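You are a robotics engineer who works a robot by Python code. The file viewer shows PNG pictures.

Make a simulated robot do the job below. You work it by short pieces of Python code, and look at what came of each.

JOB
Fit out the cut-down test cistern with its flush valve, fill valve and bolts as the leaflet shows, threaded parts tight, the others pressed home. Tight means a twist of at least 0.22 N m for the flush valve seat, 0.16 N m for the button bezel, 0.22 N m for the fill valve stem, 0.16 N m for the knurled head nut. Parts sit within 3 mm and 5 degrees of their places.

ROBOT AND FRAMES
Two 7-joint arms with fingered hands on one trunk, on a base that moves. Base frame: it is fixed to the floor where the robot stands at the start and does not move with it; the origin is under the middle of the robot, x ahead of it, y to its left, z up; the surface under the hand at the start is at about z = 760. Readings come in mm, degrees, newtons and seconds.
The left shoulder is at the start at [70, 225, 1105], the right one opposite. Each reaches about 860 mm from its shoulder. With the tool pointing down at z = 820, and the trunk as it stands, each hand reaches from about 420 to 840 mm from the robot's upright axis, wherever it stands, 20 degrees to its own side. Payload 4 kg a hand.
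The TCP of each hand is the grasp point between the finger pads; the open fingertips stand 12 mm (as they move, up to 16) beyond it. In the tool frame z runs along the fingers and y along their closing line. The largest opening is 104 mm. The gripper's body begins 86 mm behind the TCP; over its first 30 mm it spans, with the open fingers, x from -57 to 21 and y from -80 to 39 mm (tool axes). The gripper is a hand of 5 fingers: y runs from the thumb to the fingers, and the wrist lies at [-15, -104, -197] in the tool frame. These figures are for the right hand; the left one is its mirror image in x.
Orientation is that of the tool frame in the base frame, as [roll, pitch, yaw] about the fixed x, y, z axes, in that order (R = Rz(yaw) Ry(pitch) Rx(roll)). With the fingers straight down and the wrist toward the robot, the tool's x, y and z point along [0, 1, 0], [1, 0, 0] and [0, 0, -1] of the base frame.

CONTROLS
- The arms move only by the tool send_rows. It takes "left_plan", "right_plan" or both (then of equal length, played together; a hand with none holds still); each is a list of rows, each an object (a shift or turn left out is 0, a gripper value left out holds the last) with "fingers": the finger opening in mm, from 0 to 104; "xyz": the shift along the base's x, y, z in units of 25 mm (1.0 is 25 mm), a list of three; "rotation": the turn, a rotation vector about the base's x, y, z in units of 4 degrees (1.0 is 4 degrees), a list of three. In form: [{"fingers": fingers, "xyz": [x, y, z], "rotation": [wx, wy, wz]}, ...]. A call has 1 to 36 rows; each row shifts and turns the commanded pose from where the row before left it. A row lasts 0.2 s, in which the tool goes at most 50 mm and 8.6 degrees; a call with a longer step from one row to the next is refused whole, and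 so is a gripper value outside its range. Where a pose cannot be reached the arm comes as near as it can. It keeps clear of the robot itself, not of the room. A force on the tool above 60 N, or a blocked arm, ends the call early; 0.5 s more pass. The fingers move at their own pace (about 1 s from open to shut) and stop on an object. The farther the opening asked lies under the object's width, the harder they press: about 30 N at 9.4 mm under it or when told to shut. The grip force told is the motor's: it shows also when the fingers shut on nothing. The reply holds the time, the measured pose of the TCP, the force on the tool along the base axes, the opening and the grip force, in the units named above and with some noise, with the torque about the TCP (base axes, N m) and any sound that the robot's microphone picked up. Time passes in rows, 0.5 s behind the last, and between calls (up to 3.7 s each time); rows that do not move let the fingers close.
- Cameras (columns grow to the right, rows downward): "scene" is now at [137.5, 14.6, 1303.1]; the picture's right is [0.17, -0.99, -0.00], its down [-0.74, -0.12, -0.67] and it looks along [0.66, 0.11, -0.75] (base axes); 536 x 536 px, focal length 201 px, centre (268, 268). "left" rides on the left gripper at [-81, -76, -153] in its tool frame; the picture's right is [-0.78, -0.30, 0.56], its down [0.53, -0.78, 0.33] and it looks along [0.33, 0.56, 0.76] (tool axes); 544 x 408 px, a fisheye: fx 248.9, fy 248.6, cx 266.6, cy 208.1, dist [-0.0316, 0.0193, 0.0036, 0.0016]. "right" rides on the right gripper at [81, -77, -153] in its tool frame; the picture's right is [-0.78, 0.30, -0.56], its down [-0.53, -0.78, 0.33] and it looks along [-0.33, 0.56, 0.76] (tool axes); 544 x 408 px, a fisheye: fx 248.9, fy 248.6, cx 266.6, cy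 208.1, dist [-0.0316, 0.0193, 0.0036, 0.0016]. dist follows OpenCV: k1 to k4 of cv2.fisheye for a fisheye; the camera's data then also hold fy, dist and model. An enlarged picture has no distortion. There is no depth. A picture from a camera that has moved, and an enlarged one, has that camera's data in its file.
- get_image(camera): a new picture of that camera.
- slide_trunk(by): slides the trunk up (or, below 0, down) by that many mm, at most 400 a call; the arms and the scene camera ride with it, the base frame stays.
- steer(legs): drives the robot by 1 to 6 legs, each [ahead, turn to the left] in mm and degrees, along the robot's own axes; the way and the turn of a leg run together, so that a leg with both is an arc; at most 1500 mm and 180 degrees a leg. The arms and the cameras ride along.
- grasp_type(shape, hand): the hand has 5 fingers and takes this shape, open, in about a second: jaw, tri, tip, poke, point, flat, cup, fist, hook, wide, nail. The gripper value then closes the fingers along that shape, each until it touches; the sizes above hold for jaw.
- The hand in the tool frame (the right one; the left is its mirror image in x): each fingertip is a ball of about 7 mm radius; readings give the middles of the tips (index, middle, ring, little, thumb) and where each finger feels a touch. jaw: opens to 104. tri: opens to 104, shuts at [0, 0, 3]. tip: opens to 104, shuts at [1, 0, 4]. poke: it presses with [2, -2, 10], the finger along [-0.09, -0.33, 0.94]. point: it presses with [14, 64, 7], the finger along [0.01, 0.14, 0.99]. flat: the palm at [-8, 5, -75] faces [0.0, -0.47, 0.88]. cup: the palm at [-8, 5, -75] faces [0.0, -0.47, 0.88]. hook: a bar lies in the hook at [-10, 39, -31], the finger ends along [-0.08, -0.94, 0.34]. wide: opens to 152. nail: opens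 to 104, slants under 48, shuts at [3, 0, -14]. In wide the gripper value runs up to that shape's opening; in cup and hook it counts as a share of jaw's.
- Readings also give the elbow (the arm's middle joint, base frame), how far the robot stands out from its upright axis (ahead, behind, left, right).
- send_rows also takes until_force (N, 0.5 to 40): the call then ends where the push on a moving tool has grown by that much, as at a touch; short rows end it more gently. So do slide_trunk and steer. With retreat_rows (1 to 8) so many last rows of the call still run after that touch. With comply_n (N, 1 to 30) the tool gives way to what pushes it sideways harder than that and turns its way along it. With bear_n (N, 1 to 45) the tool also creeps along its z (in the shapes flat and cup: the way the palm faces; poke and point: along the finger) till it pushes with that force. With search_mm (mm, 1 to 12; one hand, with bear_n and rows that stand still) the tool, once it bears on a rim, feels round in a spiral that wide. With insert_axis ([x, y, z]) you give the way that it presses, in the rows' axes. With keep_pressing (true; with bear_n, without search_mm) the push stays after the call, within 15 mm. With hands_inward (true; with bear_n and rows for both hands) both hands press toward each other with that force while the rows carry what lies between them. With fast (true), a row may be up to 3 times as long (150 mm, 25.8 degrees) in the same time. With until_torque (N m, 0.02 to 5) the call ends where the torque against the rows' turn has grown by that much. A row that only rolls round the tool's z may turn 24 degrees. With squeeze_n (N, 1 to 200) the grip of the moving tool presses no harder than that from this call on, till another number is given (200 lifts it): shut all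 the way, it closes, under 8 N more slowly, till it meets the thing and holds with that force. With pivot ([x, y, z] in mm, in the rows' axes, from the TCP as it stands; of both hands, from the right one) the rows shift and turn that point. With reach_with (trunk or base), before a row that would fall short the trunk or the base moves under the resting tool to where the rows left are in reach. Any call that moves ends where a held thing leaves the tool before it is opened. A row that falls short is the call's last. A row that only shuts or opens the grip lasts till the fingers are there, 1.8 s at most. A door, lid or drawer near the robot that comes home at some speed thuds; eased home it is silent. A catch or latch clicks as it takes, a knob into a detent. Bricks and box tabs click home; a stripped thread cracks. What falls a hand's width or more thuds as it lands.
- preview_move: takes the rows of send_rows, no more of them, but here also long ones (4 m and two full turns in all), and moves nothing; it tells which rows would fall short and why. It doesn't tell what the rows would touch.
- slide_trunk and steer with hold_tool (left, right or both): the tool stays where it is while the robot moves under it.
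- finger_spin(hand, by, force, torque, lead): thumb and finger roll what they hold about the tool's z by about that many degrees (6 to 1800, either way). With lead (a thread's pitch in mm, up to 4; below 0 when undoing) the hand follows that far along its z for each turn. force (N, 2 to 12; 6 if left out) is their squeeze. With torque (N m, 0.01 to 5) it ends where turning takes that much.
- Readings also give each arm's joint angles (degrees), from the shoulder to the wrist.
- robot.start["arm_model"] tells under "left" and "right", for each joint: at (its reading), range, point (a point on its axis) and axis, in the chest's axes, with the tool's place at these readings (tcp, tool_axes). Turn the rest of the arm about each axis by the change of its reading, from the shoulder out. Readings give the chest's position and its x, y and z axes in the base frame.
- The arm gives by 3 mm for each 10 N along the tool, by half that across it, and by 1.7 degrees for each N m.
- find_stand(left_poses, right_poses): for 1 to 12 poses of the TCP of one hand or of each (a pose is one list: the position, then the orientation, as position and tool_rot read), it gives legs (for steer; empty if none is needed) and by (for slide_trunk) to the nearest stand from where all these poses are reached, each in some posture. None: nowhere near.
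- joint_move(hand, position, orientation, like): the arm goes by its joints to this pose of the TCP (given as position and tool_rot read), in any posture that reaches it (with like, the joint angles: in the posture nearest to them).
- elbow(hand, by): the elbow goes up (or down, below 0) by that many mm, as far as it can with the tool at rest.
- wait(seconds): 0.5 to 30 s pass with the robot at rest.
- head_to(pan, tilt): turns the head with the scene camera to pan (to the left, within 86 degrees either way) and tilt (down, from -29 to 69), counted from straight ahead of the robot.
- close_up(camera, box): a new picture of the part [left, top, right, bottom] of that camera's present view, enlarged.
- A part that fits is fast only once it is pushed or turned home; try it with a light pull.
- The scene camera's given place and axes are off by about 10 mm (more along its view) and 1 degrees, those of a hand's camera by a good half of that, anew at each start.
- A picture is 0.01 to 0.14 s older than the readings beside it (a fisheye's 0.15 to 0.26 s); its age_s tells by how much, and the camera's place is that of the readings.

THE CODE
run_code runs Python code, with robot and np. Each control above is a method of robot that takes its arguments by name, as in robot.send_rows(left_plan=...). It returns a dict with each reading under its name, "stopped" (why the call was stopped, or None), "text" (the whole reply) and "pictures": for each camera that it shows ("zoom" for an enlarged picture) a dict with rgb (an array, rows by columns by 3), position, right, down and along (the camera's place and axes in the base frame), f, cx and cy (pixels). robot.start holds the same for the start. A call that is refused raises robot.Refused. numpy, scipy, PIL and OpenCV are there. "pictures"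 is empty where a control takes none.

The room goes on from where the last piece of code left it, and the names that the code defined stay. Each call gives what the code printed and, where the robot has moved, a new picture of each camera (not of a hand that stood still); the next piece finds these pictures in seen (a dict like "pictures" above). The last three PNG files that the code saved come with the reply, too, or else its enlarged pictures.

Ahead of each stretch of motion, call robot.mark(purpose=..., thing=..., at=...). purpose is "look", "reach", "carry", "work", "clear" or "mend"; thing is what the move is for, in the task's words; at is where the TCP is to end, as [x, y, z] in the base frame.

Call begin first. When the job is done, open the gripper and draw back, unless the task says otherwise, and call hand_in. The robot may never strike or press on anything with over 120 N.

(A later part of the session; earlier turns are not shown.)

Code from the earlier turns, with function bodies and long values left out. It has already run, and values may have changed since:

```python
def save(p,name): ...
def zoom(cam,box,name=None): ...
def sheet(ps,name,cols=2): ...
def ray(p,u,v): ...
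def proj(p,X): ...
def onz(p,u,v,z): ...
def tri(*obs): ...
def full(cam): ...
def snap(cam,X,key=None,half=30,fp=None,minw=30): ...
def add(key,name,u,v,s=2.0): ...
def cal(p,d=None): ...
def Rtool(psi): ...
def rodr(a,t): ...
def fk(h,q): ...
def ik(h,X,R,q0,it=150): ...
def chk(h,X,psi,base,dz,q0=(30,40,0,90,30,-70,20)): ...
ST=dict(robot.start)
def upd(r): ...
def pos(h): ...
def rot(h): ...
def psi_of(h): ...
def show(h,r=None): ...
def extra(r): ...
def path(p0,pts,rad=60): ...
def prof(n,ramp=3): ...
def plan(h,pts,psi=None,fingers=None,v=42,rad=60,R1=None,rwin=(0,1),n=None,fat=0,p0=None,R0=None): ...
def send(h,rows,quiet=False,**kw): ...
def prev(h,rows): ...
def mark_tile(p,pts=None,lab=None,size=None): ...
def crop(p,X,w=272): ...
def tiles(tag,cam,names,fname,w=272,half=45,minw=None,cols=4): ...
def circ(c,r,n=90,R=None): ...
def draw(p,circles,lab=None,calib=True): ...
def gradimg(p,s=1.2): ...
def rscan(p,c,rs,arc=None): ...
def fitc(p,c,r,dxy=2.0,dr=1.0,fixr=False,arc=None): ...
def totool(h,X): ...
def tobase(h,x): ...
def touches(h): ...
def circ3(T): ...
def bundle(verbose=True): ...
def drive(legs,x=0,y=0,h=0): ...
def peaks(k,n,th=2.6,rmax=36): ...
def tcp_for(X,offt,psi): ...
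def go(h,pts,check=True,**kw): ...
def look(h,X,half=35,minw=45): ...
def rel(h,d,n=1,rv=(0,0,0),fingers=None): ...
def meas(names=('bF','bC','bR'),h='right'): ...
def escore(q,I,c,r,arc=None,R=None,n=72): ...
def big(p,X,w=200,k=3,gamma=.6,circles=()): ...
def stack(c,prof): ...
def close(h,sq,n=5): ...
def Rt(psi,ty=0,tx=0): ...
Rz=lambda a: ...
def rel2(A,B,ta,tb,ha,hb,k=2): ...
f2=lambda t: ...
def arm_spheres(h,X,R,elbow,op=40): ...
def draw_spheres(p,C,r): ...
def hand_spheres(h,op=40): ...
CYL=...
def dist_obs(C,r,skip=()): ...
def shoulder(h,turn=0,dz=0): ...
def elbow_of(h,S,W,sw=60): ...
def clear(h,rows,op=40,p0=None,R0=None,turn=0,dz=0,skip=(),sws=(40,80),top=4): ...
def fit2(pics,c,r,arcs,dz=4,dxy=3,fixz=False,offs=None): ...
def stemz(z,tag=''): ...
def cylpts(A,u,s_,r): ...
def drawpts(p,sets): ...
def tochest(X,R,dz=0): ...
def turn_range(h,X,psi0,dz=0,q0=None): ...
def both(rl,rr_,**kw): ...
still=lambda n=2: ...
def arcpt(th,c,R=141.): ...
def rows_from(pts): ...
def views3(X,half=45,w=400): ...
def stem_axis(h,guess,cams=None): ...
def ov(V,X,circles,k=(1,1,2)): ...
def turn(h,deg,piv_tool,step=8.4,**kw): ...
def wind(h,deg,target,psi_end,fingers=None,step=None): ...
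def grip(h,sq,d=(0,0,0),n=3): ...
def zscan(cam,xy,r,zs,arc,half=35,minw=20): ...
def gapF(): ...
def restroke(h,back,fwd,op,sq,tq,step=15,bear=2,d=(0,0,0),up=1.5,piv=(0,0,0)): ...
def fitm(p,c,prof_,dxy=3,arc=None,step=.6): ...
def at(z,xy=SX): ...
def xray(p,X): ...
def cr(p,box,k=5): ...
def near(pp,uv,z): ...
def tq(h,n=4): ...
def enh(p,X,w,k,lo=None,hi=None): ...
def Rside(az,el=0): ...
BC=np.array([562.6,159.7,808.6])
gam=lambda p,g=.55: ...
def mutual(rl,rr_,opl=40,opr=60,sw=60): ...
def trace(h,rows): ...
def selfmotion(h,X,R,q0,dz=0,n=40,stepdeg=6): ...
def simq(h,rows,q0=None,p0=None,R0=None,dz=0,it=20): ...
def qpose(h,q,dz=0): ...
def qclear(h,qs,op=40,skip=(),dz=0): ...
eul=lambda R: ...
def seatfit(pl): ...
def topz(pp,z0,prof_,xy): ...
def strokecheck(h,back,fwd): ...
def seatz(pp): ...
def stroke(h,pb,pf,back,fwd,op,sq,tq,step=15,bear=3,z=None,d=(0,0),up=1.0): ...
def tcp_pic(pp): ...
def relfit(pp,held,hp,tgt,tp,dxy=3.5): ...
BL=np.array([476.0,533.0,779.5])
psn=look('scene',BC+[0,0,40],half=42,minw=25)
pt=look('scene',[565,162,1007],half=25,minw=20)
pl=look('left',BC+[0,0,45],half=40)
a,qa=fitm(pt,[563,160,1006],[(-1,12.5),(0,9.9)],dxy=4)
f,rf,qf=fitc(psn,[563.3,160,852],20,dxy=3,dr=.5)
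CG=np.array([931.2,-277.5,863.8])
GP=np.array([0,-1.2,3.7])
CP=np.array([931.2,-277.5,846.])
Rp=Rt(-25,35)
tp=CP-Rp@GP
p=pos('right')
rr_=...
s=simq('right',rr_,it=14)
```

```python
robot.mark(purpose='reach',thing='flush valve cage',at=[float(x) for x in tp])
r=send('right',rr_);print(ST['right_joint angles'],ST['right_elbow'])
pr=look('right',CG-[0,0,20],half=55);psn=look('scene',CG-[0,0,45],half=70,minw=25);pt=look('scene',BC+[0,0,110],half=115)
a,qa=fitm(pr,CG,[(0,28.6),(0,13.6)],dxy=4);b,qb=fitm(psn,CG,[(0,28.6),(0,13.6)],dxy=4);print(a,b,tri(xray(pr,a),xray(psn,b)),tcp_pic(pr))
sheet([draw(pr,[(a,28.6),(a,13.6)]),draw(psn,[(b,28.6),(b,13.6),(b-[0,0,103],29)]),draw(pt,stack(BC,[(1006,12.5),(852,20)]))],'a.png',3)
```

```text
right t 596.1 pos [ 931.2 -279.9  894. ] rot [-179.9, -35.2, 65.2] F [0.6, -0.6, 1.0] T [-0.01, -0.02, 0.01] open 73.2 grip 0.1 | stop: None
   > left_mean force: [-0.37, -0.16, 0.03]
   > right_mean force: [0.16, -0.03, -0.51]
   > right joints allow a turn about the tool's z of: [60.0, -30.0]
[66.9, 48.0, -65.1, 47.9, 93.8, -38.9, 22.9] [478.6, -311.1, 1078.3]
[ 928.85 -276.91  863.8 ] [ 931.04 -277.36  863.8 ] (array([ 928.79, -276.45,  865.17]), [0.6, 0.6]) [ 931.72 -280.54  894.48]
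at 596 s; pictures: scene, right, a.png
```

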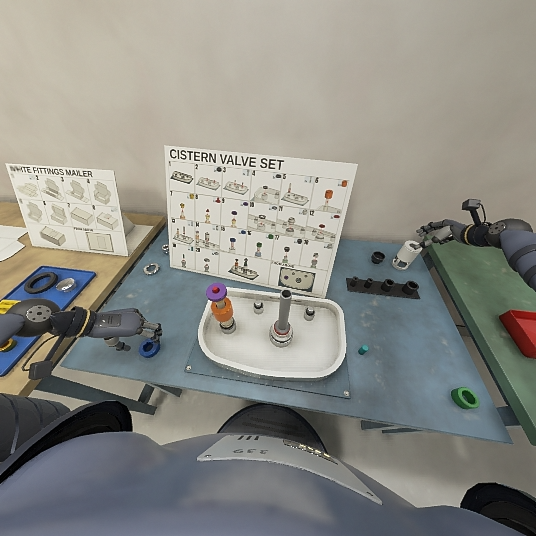

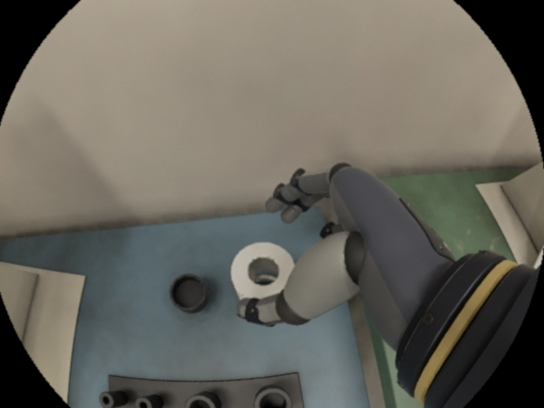

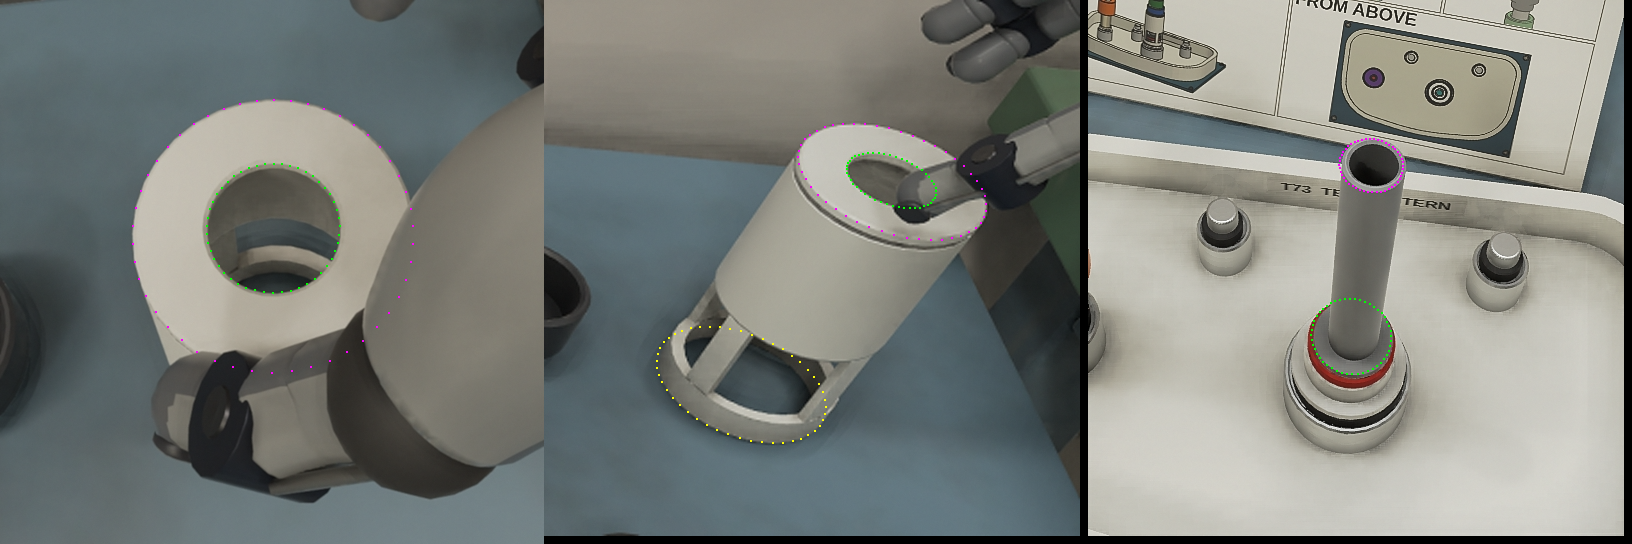

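```python
d=np.array([929.3,-277.0,846])-Rp@GP-(tcp_pic(pr)+pos('right'))/2;print(d)
def descend(d,n=7,fingers=None):
    u=prof(n);rows=[]
    for i in range(n):
        row={'xyz':[float(x) for x in (np.array([d[0],d[1],0])*(min(1,2.5*u[i+1])-min(1,2.5*u[i]))+np.array([0,0,d[2]])*(u[i+1]-u[i]))/25]}
        if fingers is not None: row['fingers']=float(fingers)
        rows.append(row)
    return rows
r=send('right',descend(d,7,72))
grip('right',20,n=4);show('right')
pr=look('right',CG-[0,0,20],half=50);psn=look('scene',CG-[0,0,45],half=70,minw=25)
a,qa=fitm(pr,CG,[(0,28.6),(0,13.6)],dxy=4);b,qb=fitm(psn,CG,[(0,28.6),(0,13.6)],dxy=4);offc=rot('right').T@(a-tcp_pic(pr));print(a,b,offc)
sheet([draw(pr,[(a,28.6),(a,13.6)]),draw(psn,[(b,28.6),(b,13.6),(b-[0,0,103],29)])],'a.png',2)
```

```text
[ -1.97   0.79 -45.21]
right t 597.8 pos [ 930.3 -279.4  848.8] rot [-179.9, -35.2, 65.2] F [0.3, -0.1, 0.8] T [0.04, 0.0, 0.0] open 71.5 grip 0.0 | stop: None
   > right joints allow a turn about the tool's z of: [60.0, -20.0]
   grip 19.7 open 47.2 F [-0.06, -0.06, -0.11] [[7.6, 25.2, 3.7], [-8.2, 25.5, 5.3], [-1.1, -30.1, 3.5]]
right t 599.7 pos [ 930.4 -279.4  849. ] rot [-179.9, -35.2, 65.2] F [0.0, 0.4, 0.6] T [0.0, 0.02, 0.01] open 47.2 grip 19.7 | stop: None
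[ 929.78 -276.44  863.8 ] [ 931.05 -277.81  863.8 ] [ 10.76  -2.11 -10.05]
at 600 s; pictures: scene, right, a.png
```

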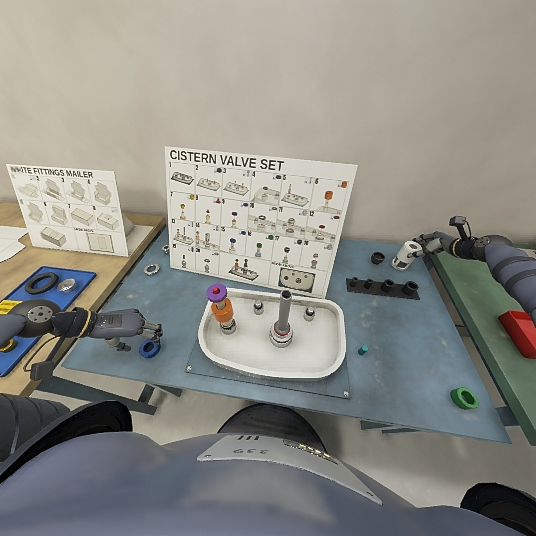

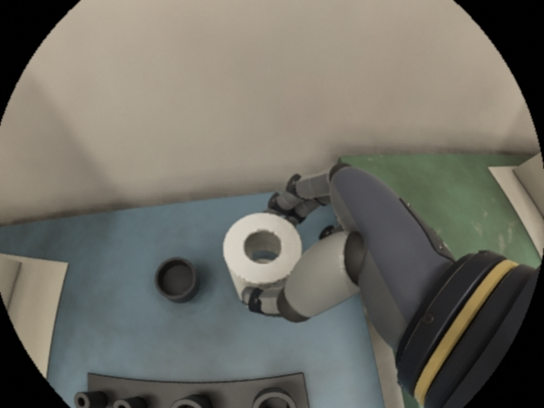

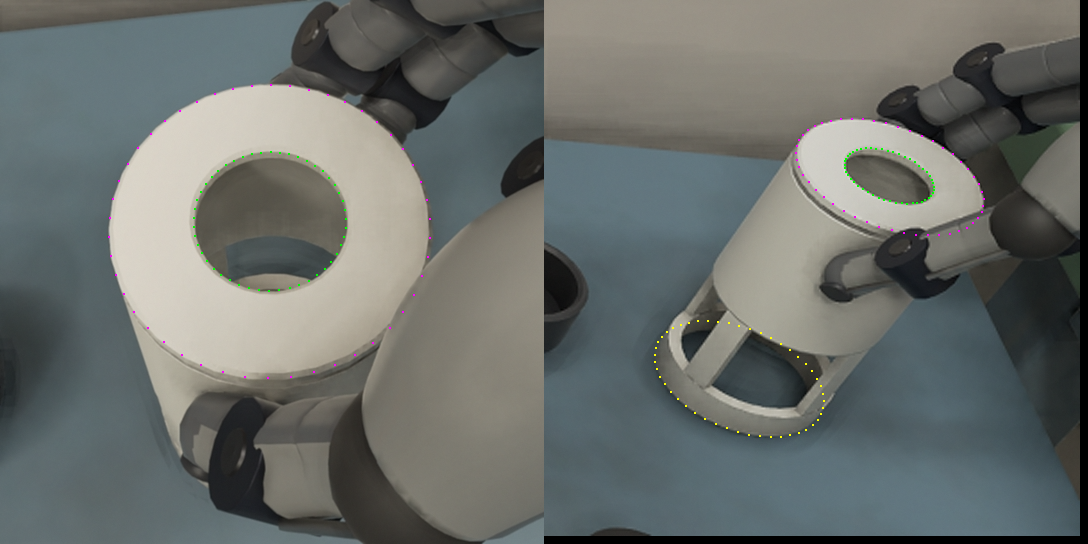

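```python
CYL.pop('cage',None)
Re=Rt(40,35);e=lambda z:np.array([562.7,159.0,z])-Re@offc;p=pos('right')
r1=plan('right',[p+[-8,5,95],[700,-10,1105],e(1140)+[8,-10,0],e(1120)],R1=Re,rad=50,rwin=(.1,.9),v=40)
r2=plan('right',[e(1024)],p0=e(1120),R0=Re,v=26)
rr_=r1+r2+still(2)
s=simq('right',rr_,it=14);print(len(rr_),s[-1][0].round(),max(t[1] for t in s).round(1),qclear('right',[t[0] for t in s],op=48),robot.preview_move(right_plan=rr_)['text'][:100])
print([ (t[3]+t[4]@offc-[0,0,103]).round().astype(int).tolist() for t in s])
```

```text
28 [ 76.  46. -75. 129.  82. -51.  53.] 0.0 [('tube', (10, 27, 22)), ('cup', (80, 0, 22)), ('sl4', (88, 0, 21)), ('head', (110, 25, 23))] every row is in reach
right fingertips at the last pose, as now bent (base frame): [[581.0, 184.0, 1
[[929, -275, 770], [927, -274, 792], [923, -271, 827], [908, -255, 860], [887, -230, 881], [863, -202, 897], [840, -175, 914], [817, -148, 931], [793, -121, 947], [770, -93, 964], [747, -66, 981], [724, -39, 997], [700, -11, 1011], [675, 19, 1020], [651, 49, 1024], [626, 80, 1028], [602, 110, 1032], [579, 138, 1032], [567, 154, 1024], [563, 159, 1017], [563, 159, 1010], [563, 159, 994], [563, 159, 969], [563, 159, 944], [563, 159, 928], [563, 159, 921], [563, 159, 921], [563, 159, 921]]
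at 600 s; pictures: scene
```

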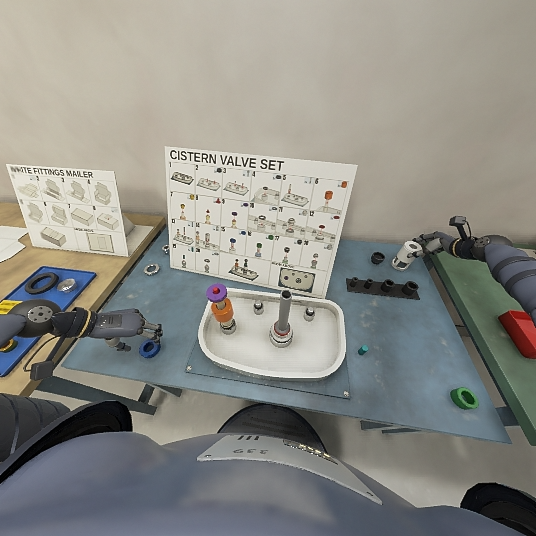

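```python
robot.mark(purpose='carry',thing='flush valve cage',at=[float(x) for x in e(928)])
r=send('right',r1+still(2));print(ST['right_joint angles'])
ct=tobase('right',offc);cb=ct-[0,0,103]
psn=look('scene',cb+[0,0,35],half=75,minw=25);pr=look('right',ct-[0,0,40],half=60)
ims=[draw(psn,[(ct,28.6),(cb,29),(cb+[0,0,9],29),(at(1006,BC),12.5)]),draw(pr,[(ct,28.6),(ct,13.6),(cb,29),(at(1006,BC),12.5)])]
try:
    pl=look('left',cb,half=70);ims.append(draw(pl,[(cb,29),(cb+[0,0,9],29),(at(1006,BC),12.5)]))
except Exception as ex: print(ex)
sheet(ims,'a.png',3)
```

```text
right t 604.3 pos [ 564.9  156.8 1106.8] rot [-179.8, -34.7, 129.8] F [0.2, -0.1, -1.2] T [-0.02, 0.01, -0.01] open 45.5 grip 19.7 | stop: None
   > left_mean force: [0.69, 0.2, 0.07]
   > right_mean force: [0.09, 0.19, -0.99]
   > right_touch: [[8.9, 26.9, 3.2], [-7.4, 25.9, 5.0], -, -, [0.1, -28.6, 3.9]]
   > right joints allow a turn about the tool's z of: [160.0, -200.0]
[85.9, 43.4, -65.8, 126.2, 95.6, -60.3, 55.5]
-12 is not a number from 0 to 408
at 604 s; pictures: scene, right, a.png
```

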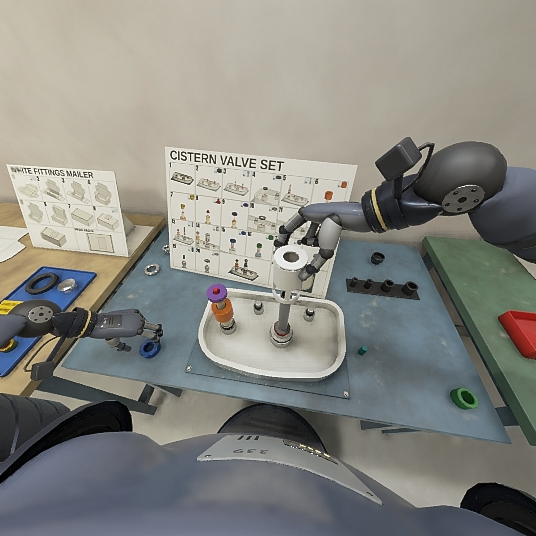

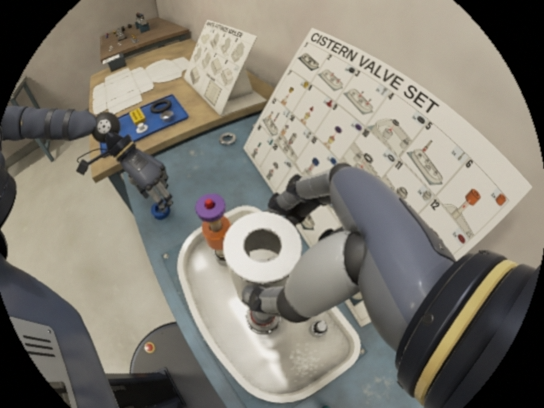

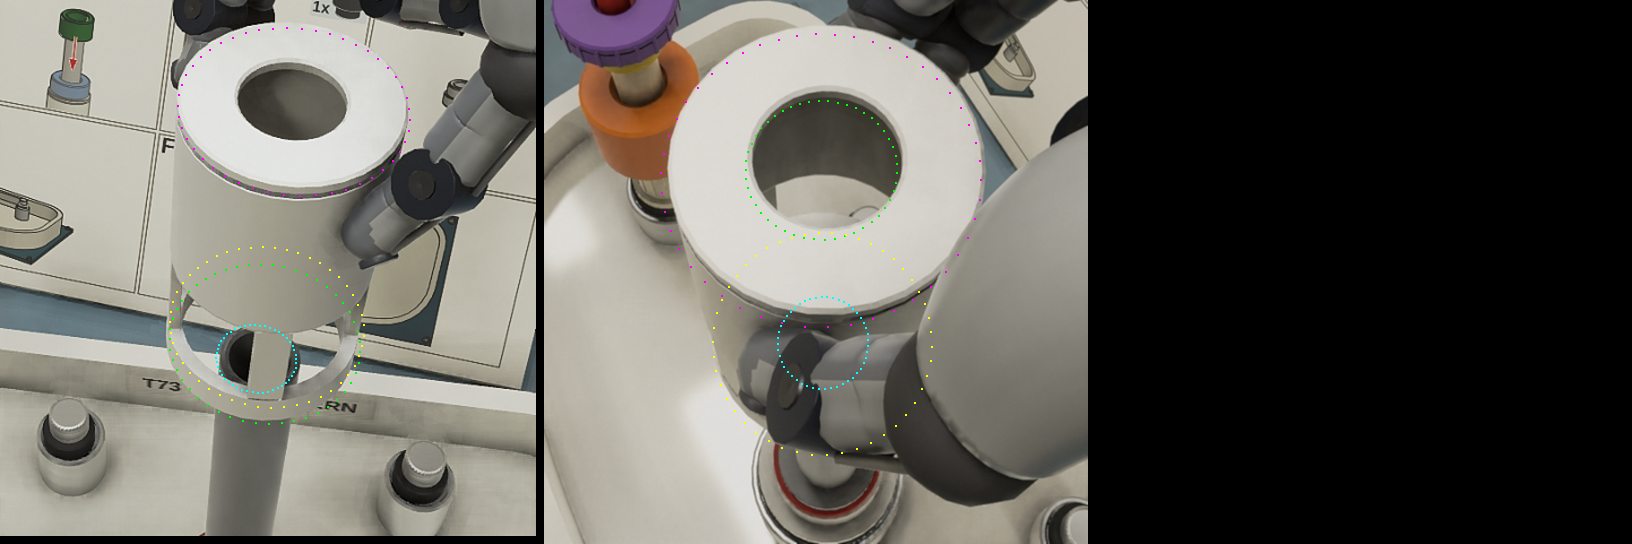

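```python
r=send('right',plan('right',[pos('right')+[-1.2,-0.3,-101]],v=26)+still(2))
ct=tobase('right',offc);cb=ct-[0,0,103];print(ct)
psn=look('scene',ct-[0,0,8],half=36,minw=25);pr=look('right',ct-[0,0,8],half=36);ps2=look('scene',cb+[0,0,5],half=40,minw=25);pl=look('left',cb-[0,0,20],half=50)
sheet([psn,pr,draw(ps2,[(cb,29),(cb+[0,0,9],29)]),draw(pl,[(cb,29),(cb+[0,0,9],29)])],'a.png',2)
```

```text
right t 606.2 pos [ 565.   154.9 1002.7] rot [-179.8, -34.8, 129.8] F [0.2, -0.1, -0.8] T [0.0, 0.0, -0.02] open 45.3 grip 19.8 | stop: None
   > left_mean force: [0.2, 0.11, -0.01]
   > right_mean force: [0.04, -0.02, -0.84]
   > right_touch: [[8.6, 27.2, 4.2], [-7.0, 26.5, 5.3], -, -, [-0.2, -29.2, 3.4]]
   > right joints allow a turn about the tool's z of: [170.0, -210.0]
[ 561.43  155.95 1017.11]
at 606 s; pictures: scene, right, a.png
```

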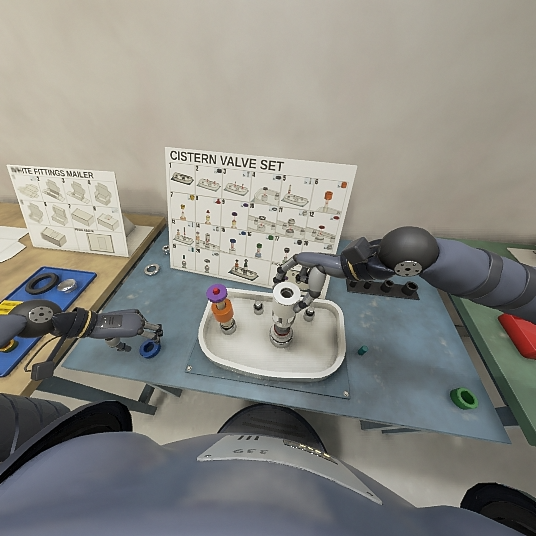

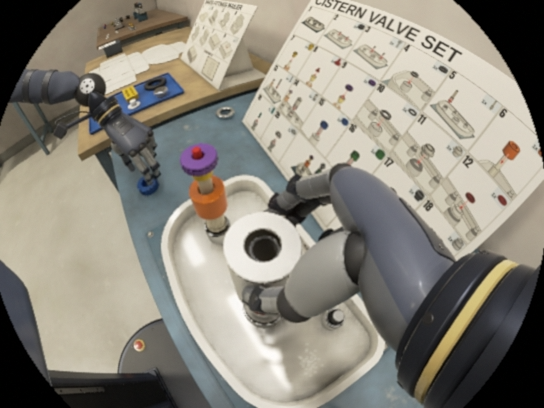

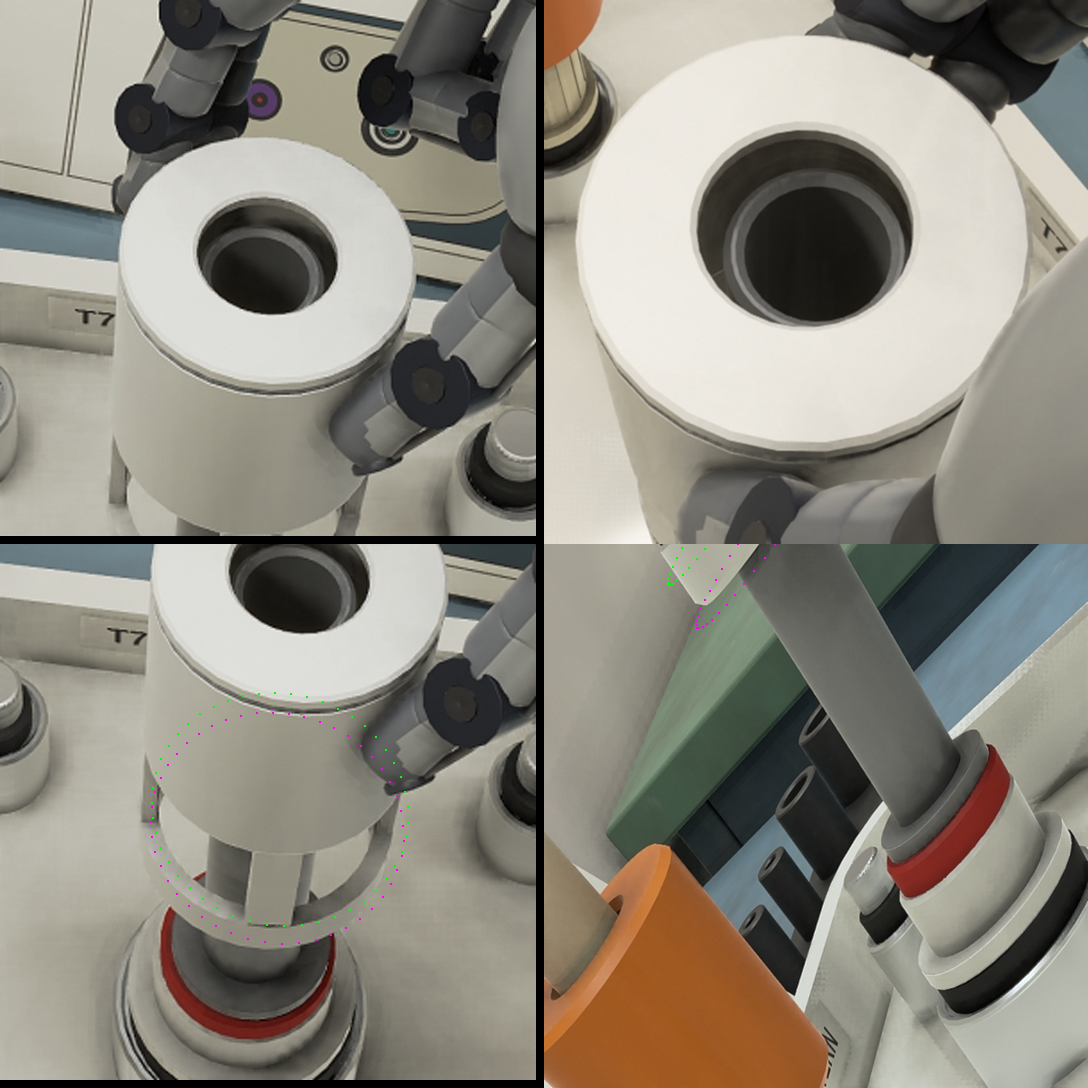

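```python
H={};T={};ims=[]
for pp in (psn,pr):
    H[pp['cam']],q=fitm(pp,[562,158,1018],[(0,28.2),(0,14.3),(-1,13.4)],dxy=4)
    cp_=np.array(cal(pp)['position']);az=np.degrees(np.arctan2(BC[1]-cp_[1],BC[0]-cp_[0]))
    T[pp['cam']],q2=fitm(pp,[562.7,159,1006],[(0,9.9,(az-100,az+100)),(-1,12.5,(az-80,az+80))],dxy=3)
    h_,t_=H[pp['cam']],T[pp['cam']];print(pp['cam'],h_.round(1),t_.round(1),'move',(t_-h_).round(1))
    ims.append(draw(pp,[(h_,28.2),(h_,14.3),(t_,9.9),(t_-[0,0,1],12.5)]))
print(tri(xray(psn,H['scene']),xray(pr,H['right'])),tri(xray(psn,T['scene']),xray(pr,T['right'])))
f,q=fitm(ps2,[562,158,915],[(0,29,(110,250)),(9,29,(110,250)),(9,24.3,(110,250))],dxy=4);print('foot',f)
ims.append(draw(ps2,[(f,29),(f+[0,0,9],29),(f+[0,0,9],24.3)]))
sheet(ims,'a.png',3)
```

```text
scene [ 561.2  158.1 1018. ] [ 563.   158.8 1006. ] move [  1.8   0.6 -12. ]
right [ 560.3  158.5 1018. ] [ 562.6  158.5 1006. ] move [  2.3  -0.1 -12. ]
(array([ 560.07,  158.06, 1019.42]), [0.2, 0.2]) (array([ 562.76,  158.61, 1006.06]), [0.2, 0.2])
foot [559.88 159.05 915.  ]
at 606 s; pictures: a.png
```

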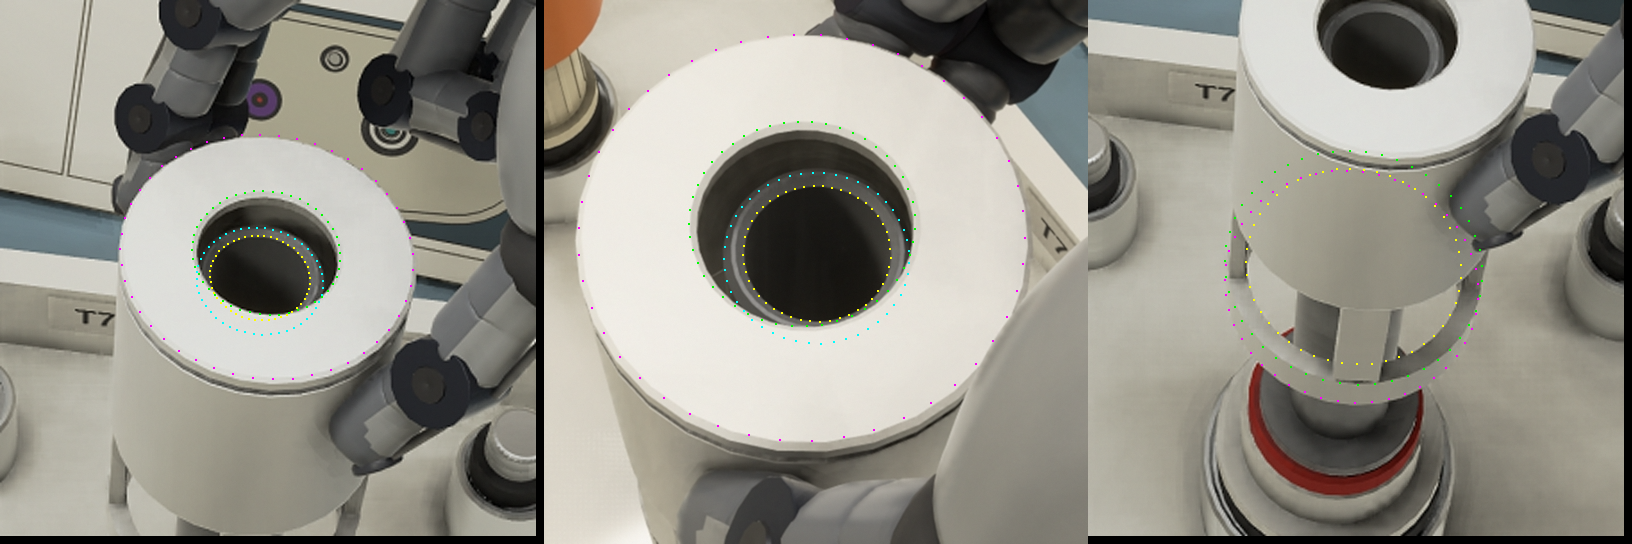

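```python
r=send('right',rel('right',[2.3,0.4,-2],1)+rel('right',[0,0,-16],4)+rel('right',[0,0.5,-77],15),until_force=3)
ct=tobase('right',offc);cb=ct-[0,0,103];print(ct)
ps2=look('scene',cb+[0,0,30],half=65,minw=25);pl=look('left',cb+[0,0,10],half=48)
sheet([ps2,pl],'a.png',2)
```

```text
right t 611.0 pos [566.7 157.  910.5] rot [179.8, -34.7, 130.0] F [2.5, 2.4, -2.1] T [0.02, 0.03, -0.01] open 45.7 grip 19.9 | stop: stopped in row 20 (right hand): the force on the tool changed by as much as was asked; the commanded pose now lies on the row's line, as far along as the tool got
   > right_touch: [[9.2, 27.2, 3.9], [-8.3, 26.8, 4.9], -, -, [-1.3, -27.3, 3.5]]
   > right joints allow a turn about the tool's z of: [130.0, -200.0]
   > heard: snap
   > stopped in row 20 (right hand): the force on the tool changed by as much as was asked; the commanded pose now lies on the row's line, as far along as the tool got
[563.05 158.02 924.89]
at 611 s; pictures: scene, right, a.png
```

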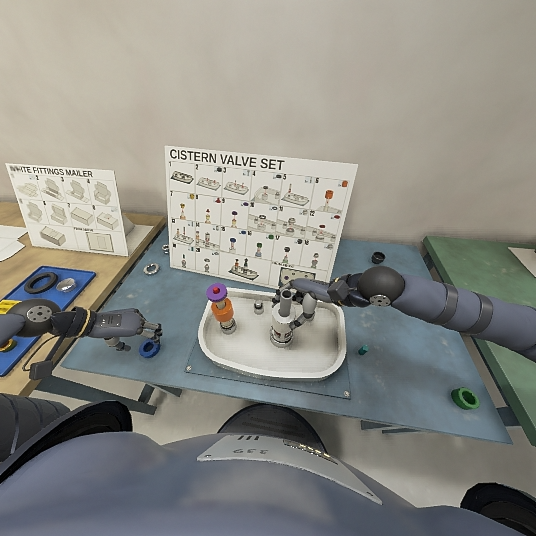

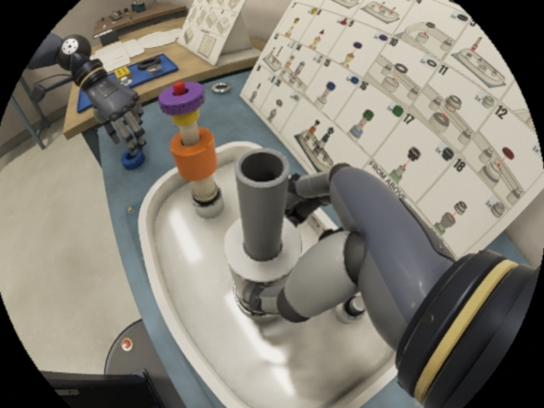

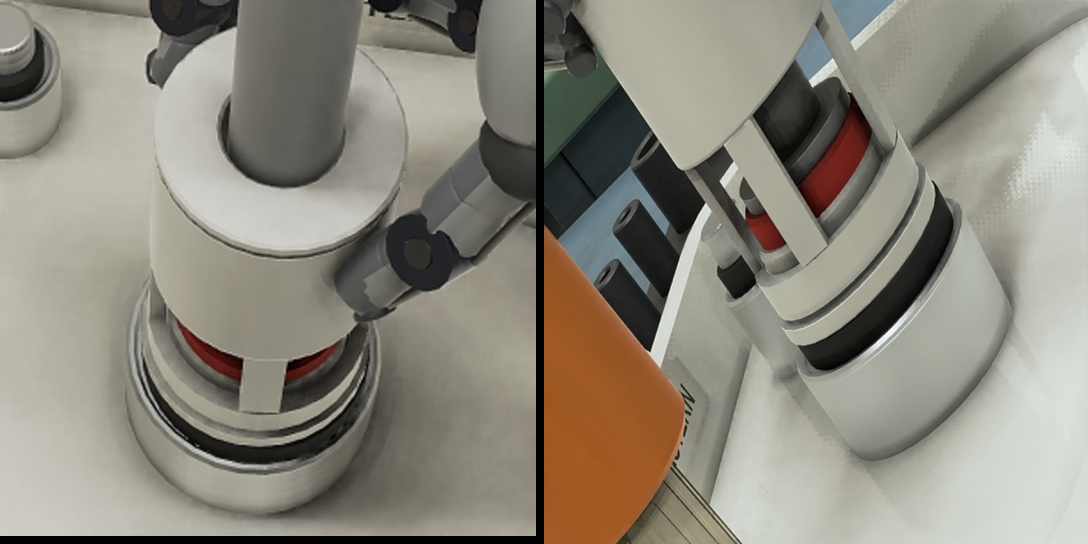

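```python
robot.mark(purpose='work',thing='flush valve cage',at=[566.7,157.,910.])
r=send('right',rel('right',[0.4,0.4,-4.5],2)+still(2))
r=send('right',rel('right',[0,0,7.5],3)+still(2))
pl=look('left',cb+[0,0,10],half=48)
sheet([pl],'a.png',1)
```

```text
right t 611.8 pos [566.3 157.6 911.1] rot [-180.0, -35.2, 130.1] F [1.6, 0.3, 5.7] T [0.03, -0.02, 0.03] open 45.7 grip 20.2 | stop: None
   > left_mean force: [0.15, 0.31, -0.08]
   > right_mean force: [2.76, -0.13, 6.2]
   > right_touch: [[8.9, 26.8, 3.4], [-7.8, 26.6, 3.7], -, -, [0.4, -28.8, 3.1]]
   > right joints allow a turn about the tool's z of: [130.0, -200.0]
right t 612.9 pos [565.7 159.3 912.4] rot [-179.4, -34.9, 129.6] F [3.5, 1.0, -6.3] T [0.02, -0.06, -0.06] open 45.2 grip 20.2 | stop: None
   > left_mean force: [-0.32, -0.42, -0.12]
   > right_mean force: [2.54, 1.23, -5.99]
   > right_touch: [[8.5, 26.0, 4.6], [-8.9, 26.8, 4.6], -, -, [-0.6, -29.2, 2.7]]
   > right joints allow a turn about the tool's z of: [130.0, -200.0]
at 613 s; pictures: scene, a.png
```

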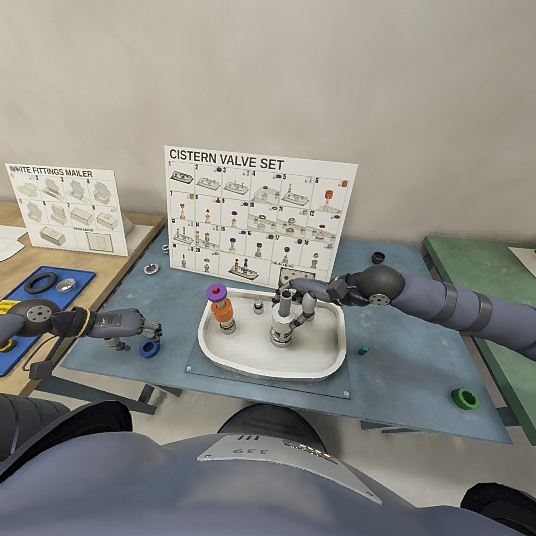

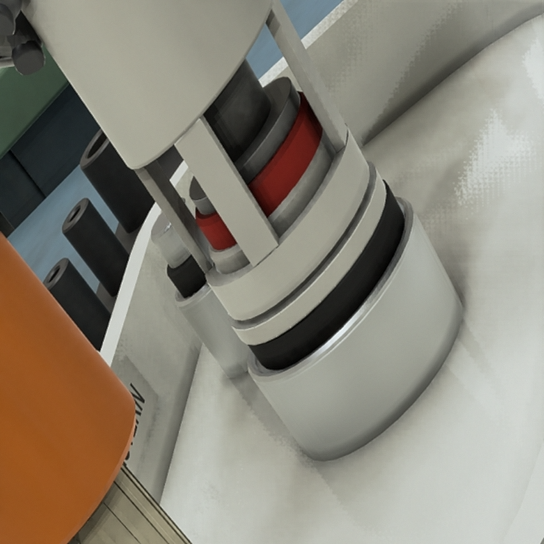

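```python
CYL['cage']=(562.6,159.7,29,927);CYL.pop('seat',None)
pl=look('left',BL,half=40)
a,qa=fitm(pl,BL,[(-1,25),(-1,13.3)],dxy=4);print(a,qa,tcp_pic(pl),pos('left'))
GR=np.array([476.6,-306.9,788.]);p=pos('right');zt=rot('right')[:,2]
rr_=rel('right',[0,0,-2.5],1,fingers=72)+[{'fingers':72}]+plan('right',[p-[0,0,2.5]-85*zt,[560,-60,960],GR+[15,35,90],GR+[0,0,30]],psi=20,rad=50,p0=p-[0,0,2.5],fingers=56,fat=.5,rwin=(.15,.95))+still(2)
s=simq('right',rr_,it=14);print(len(rr_),s[-1][0].round(),s[-1][2].round(),max(t[1] for t in s).round(1),qclear('right',[t[0] for t in s],op=72),robot.preview_move(right_plan=rr_)['text'][:100])
sheet([draw(pl,[(a-[0,0,1],25),(a-[0,0,1],13.3)])],'a.png',1)
```

```text
[479.93 532.11 779.5 ] 3.8162722036406063 [476.52 535.85 811.49] [475.9 536.4 811.5]
21 [  63.  115. -105.  123.   99.  -15.  -30.] [ 148. -380. 1216.] 0.0 [('cage', (5, 1, 22)), ('tube', (18, 1, 8)), ('green', (26, 18, 26)), ('boltL', (85, 1, 26))] every row is in reach
right fingertips at the last pose, as now bent (base frame): [[503.0, -290.0,
at 613 s; pictures: scene, a.png
```

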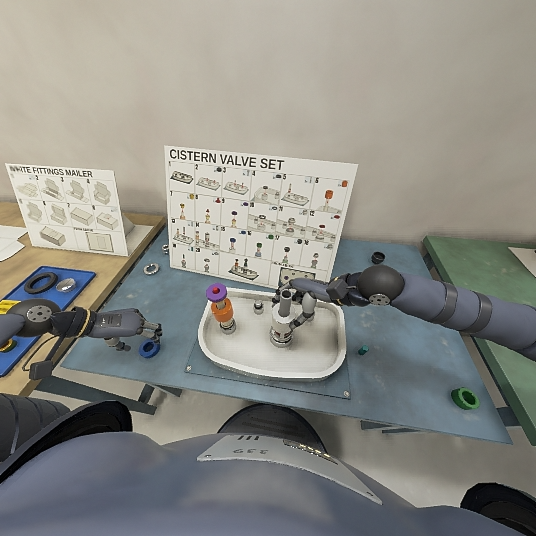

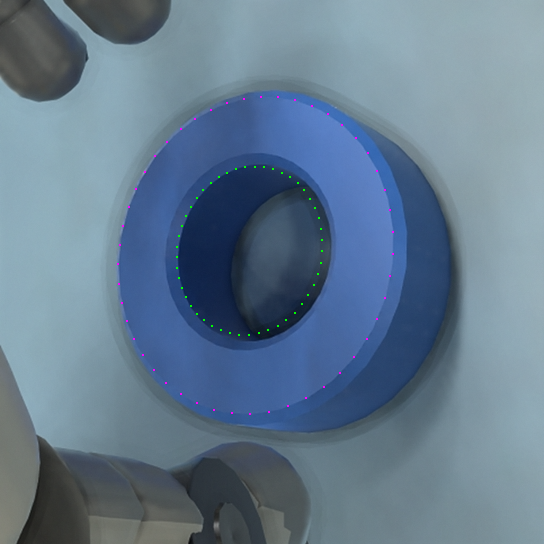

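```python
Rb=Rt(-60,-15);tb=np.array([478.,532.6,773.8])-Rb@GP
d=tb-(tcp_pic(pl)+pos('left'))/2
rl=plan('left',[pos('left')+d+[0,0,18],pos('left')+d],R1=Rb,n=8,rad=10,rwin=(0,.6),fingers=64)
rl=still(len(rr_)-len(rl)-1)+rl
robot.mark(purpose='reach',thing='blue ring',at=[float(x) for x in tb])
r=both(rl,rr_)
grip('left',12,n=4);show('left')
pl=look('left',BL,half=40)
a,qa=fitm(pl,BL,[(0,25),(0,15),(-1.5,13.3)],dxy=4);offb=rot('left').T@(a-tcp_pic(pl));print(a,qa,offb)
pr=look('right',GR,half=40);g,qg=fitm(pr,GR,[(0,21.5),(0,14.5)],dxy=4);print(g,tcp_pic(pr))
sheet([draw(pl,[(a,25),(a,15),(a-[0,0,1.5],13.3)]),draw(pr,[(g,21.5),(g,14.5)])],'a.png',2)
```

```text
left t 617.2 pos [478.2 532.2 778.2] rot [-179.7, 14.8, 30.2] F [0.2, 0.3, -0.7] T [-0.02, 0.02, 0.03] open 63.5 grip 0.0 | stop: None
right t 617.2 pos [ 477.  -308.6  821.6] rot [179.7, -0.2, 110.2] F [0.3, 0.6, -0.8] T [0.0, -0.01, 0.02] open 54.9 grip 0.0 | stop: None
   > left joints allow a turn about the tool's z of: [150.0, -30.0]
   > right joints allow a turn about the tool's z of: [0.0, -190.0]
   grip 11.6 open 42.1 F [0.05, -0.12, 0.09] [[-7.5, 22.1, 3.4], [7.3, 23.3, 5.1], [0.1, -26.1, 3.3]]
left t 619.1 pos [478.2 532.1 778.4] rot [-179.7, 14.8, 30.2] F [0.2, 0.4, 0.9] T [0.0, -0.04, -0.01] open 42.1 grip 11.6 | stop: None
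[478.83 529.94 779.5 ] 3.660522219042347 [-0.14  1.16 -1.  ]
[ 475.95 -305.49  788.  ] [ 475.2  -308.95  819.92]
at 619 s; pictures: scene, right, left, a.png
```

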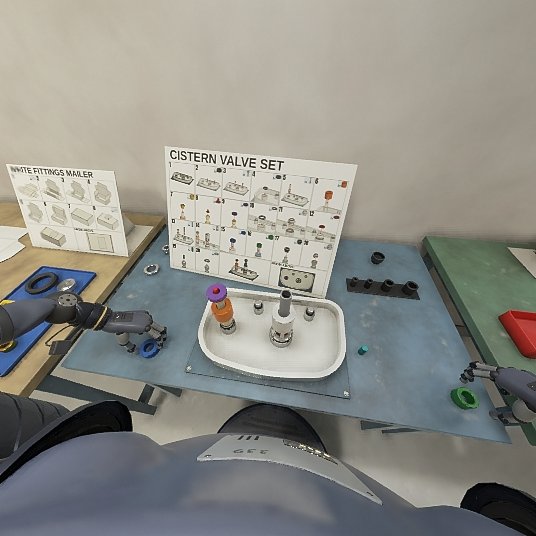

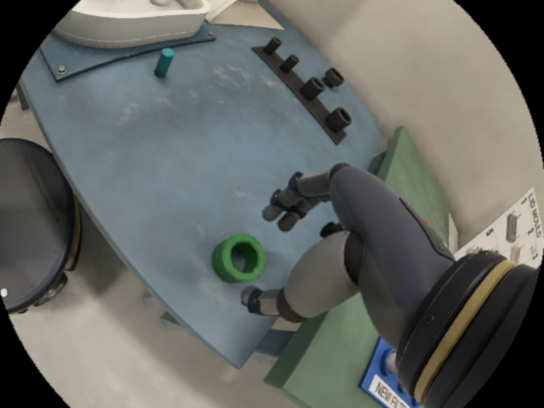

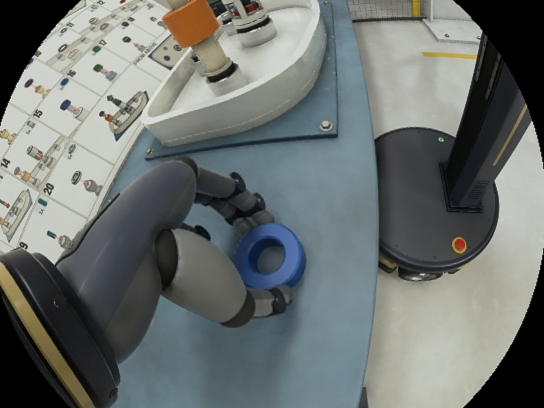

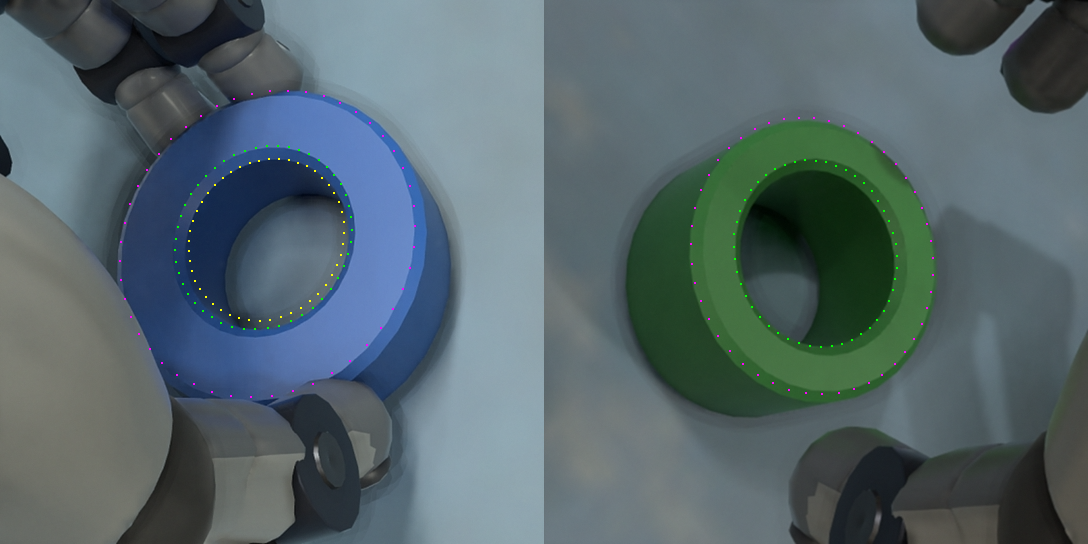

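```python
offb=np.array([-0.6,-0.2,-1.2]);TT=np.array([562.8,158.8,1006.])
eb=lambda z,R=Rb:np.array([TT[0],TT[1],z])-R@offb;p=pos('left')
for pe in (-60,-75):
    Rb2=Rt(pe,-15)
    rl=plan('left',[p+[25,0,110],[630,440,1030],[610,230,1062],eb(1058,Rb2)+[4,8,0],eb(1033,Rb2)],R1=Rb2,rad=60,v=40)+still(2)
    s=simq('left',rl+rel('left',[0,0,-88],6),it=14);print(pe,len(rl),s[len(rl)-1][0].round(),s[-1][0].round(),s[-1][2].round(),max(t[1] for t in s).round(1),qclear('left',[t[0] for t in s],op=42,skip=('cage',)),robot.preview_move(left_plan=rl)['text'][:100])
    if pe==-60: rl60=rl
trace('left',rl60)
```

```text
-60 20 [ 111.   44. -101.  128.  100.  -44.   30.] [ 101.   42. -110.  129.   82.  -36.   35.] [ 525.  579. 1209.] 0.0 [('tube', (6, 25, 11)), ('pin', (62, 12, 22)), ('head', (64, 11, 22)), ('stem', (86, 11, 22))] every row is in reach
left fingertips at the last pose, as now bent (base frame): [[569.0, 130.0, 10
-75 20 [ 108.   42. -100.  121.  116.  -47.    3.] [ 100.   40. -109.  122.  104.  -38.    3.] [ 533.  570. 1206.] 0.0 [('tube', (6, 25, 11)), ('pin', (64, 12, 22)), ('head', (65, 10, 23)), ('stem', (88, 11, 22))] every row is in reach
left fingertips at the last pose, as now bent (base frame): [[562.0, 129.0, 10
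[[480, 532, 787], [485, 532, 810], [494, 532, 845], [508, 526, 881], [527, 514, 914], [551, 497, 942], [575, 480, 969], [599, 462, 995], [618, 437, 1019], [625, 401, 1035], [623, 362, 1042], [619, 322, 1048], [615, 283, 1054], [608, 244, 1059], [594, 207, 1060], [574, 177, 1054], [565, 162, 1040], [563, 159, 1032], [563, 159, 1032], [563, 159, 1032]]
at 619 s; pictures: scene
```

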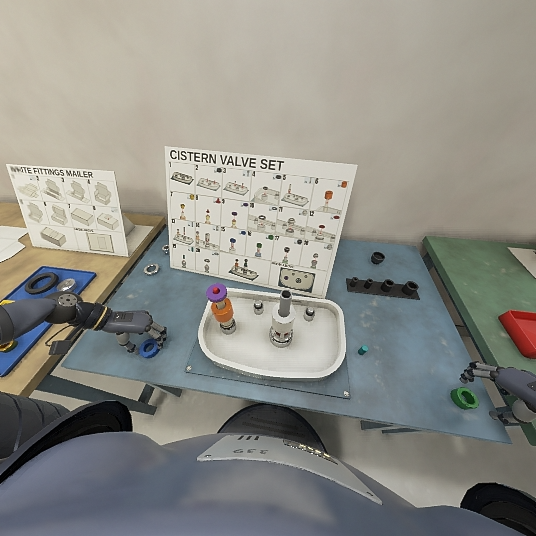

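```python
d=tcp_for([476.2,-305.6,783.5],[0,-1.3,0],20)-(tcp_pic(pr)+pos('right'))/2;print(d)
rr_=descend(d,7,56);rr_=still(6)+rr_+[{'fingers':0}]*7
robot.mark(purpose='carry',thing='blue ring',at=[562.8,158.8,945.])
r=both(rl60,rr_,squeeze_n=12)
ct=tobase('left',offb)
psn=look('scene',ct-[0,0,15],half=40,minw=25);pl=look('left',ct-[0,0,15],half=40)
sheet([psn,pl],'a.png')
```

```text
[  1.27   3.57 -37.31]
left t 623.6 pos [ 563.7  156.7 1031.8] rot [179.9, 15.2, 30.1] F [-0.1, -0.9, 0.0] T [0.01, -0.01, -0.01] open 41.9 grip 11.6 | stop: None
right t 623.6 pos [ 479.1 -304.2  783.2] rot [179.7, -0.2, 110.2] F [0.0, 0.4, 0.8] T [0.0, -0.02, -0.03] open 35.6 grip 9.8 | stop: None
   > left_mean force: [-0.09, 0.17, -0.21]
   > left_touch: [[-8.5, 23.3, 4.1], [5.7, 24.2, 3.7], -, -, [-0.4, -27.2, 2.6]]
   > right_mean force: [-0.16, -0.42, 0.08]
   > right_touch: [[6.8, 20.2, 3.9], [-7.7, 20.9, 3.0], -, -, [-0.8, -21.6, 2.9]]
   > left joints allow a turn about the tool's z of: [200.0, -180.0]
   > right joints allow a turn about the tool's z of: [0.0, 0.0]
at 624 s; pictures: scene, right, left, a.png
```

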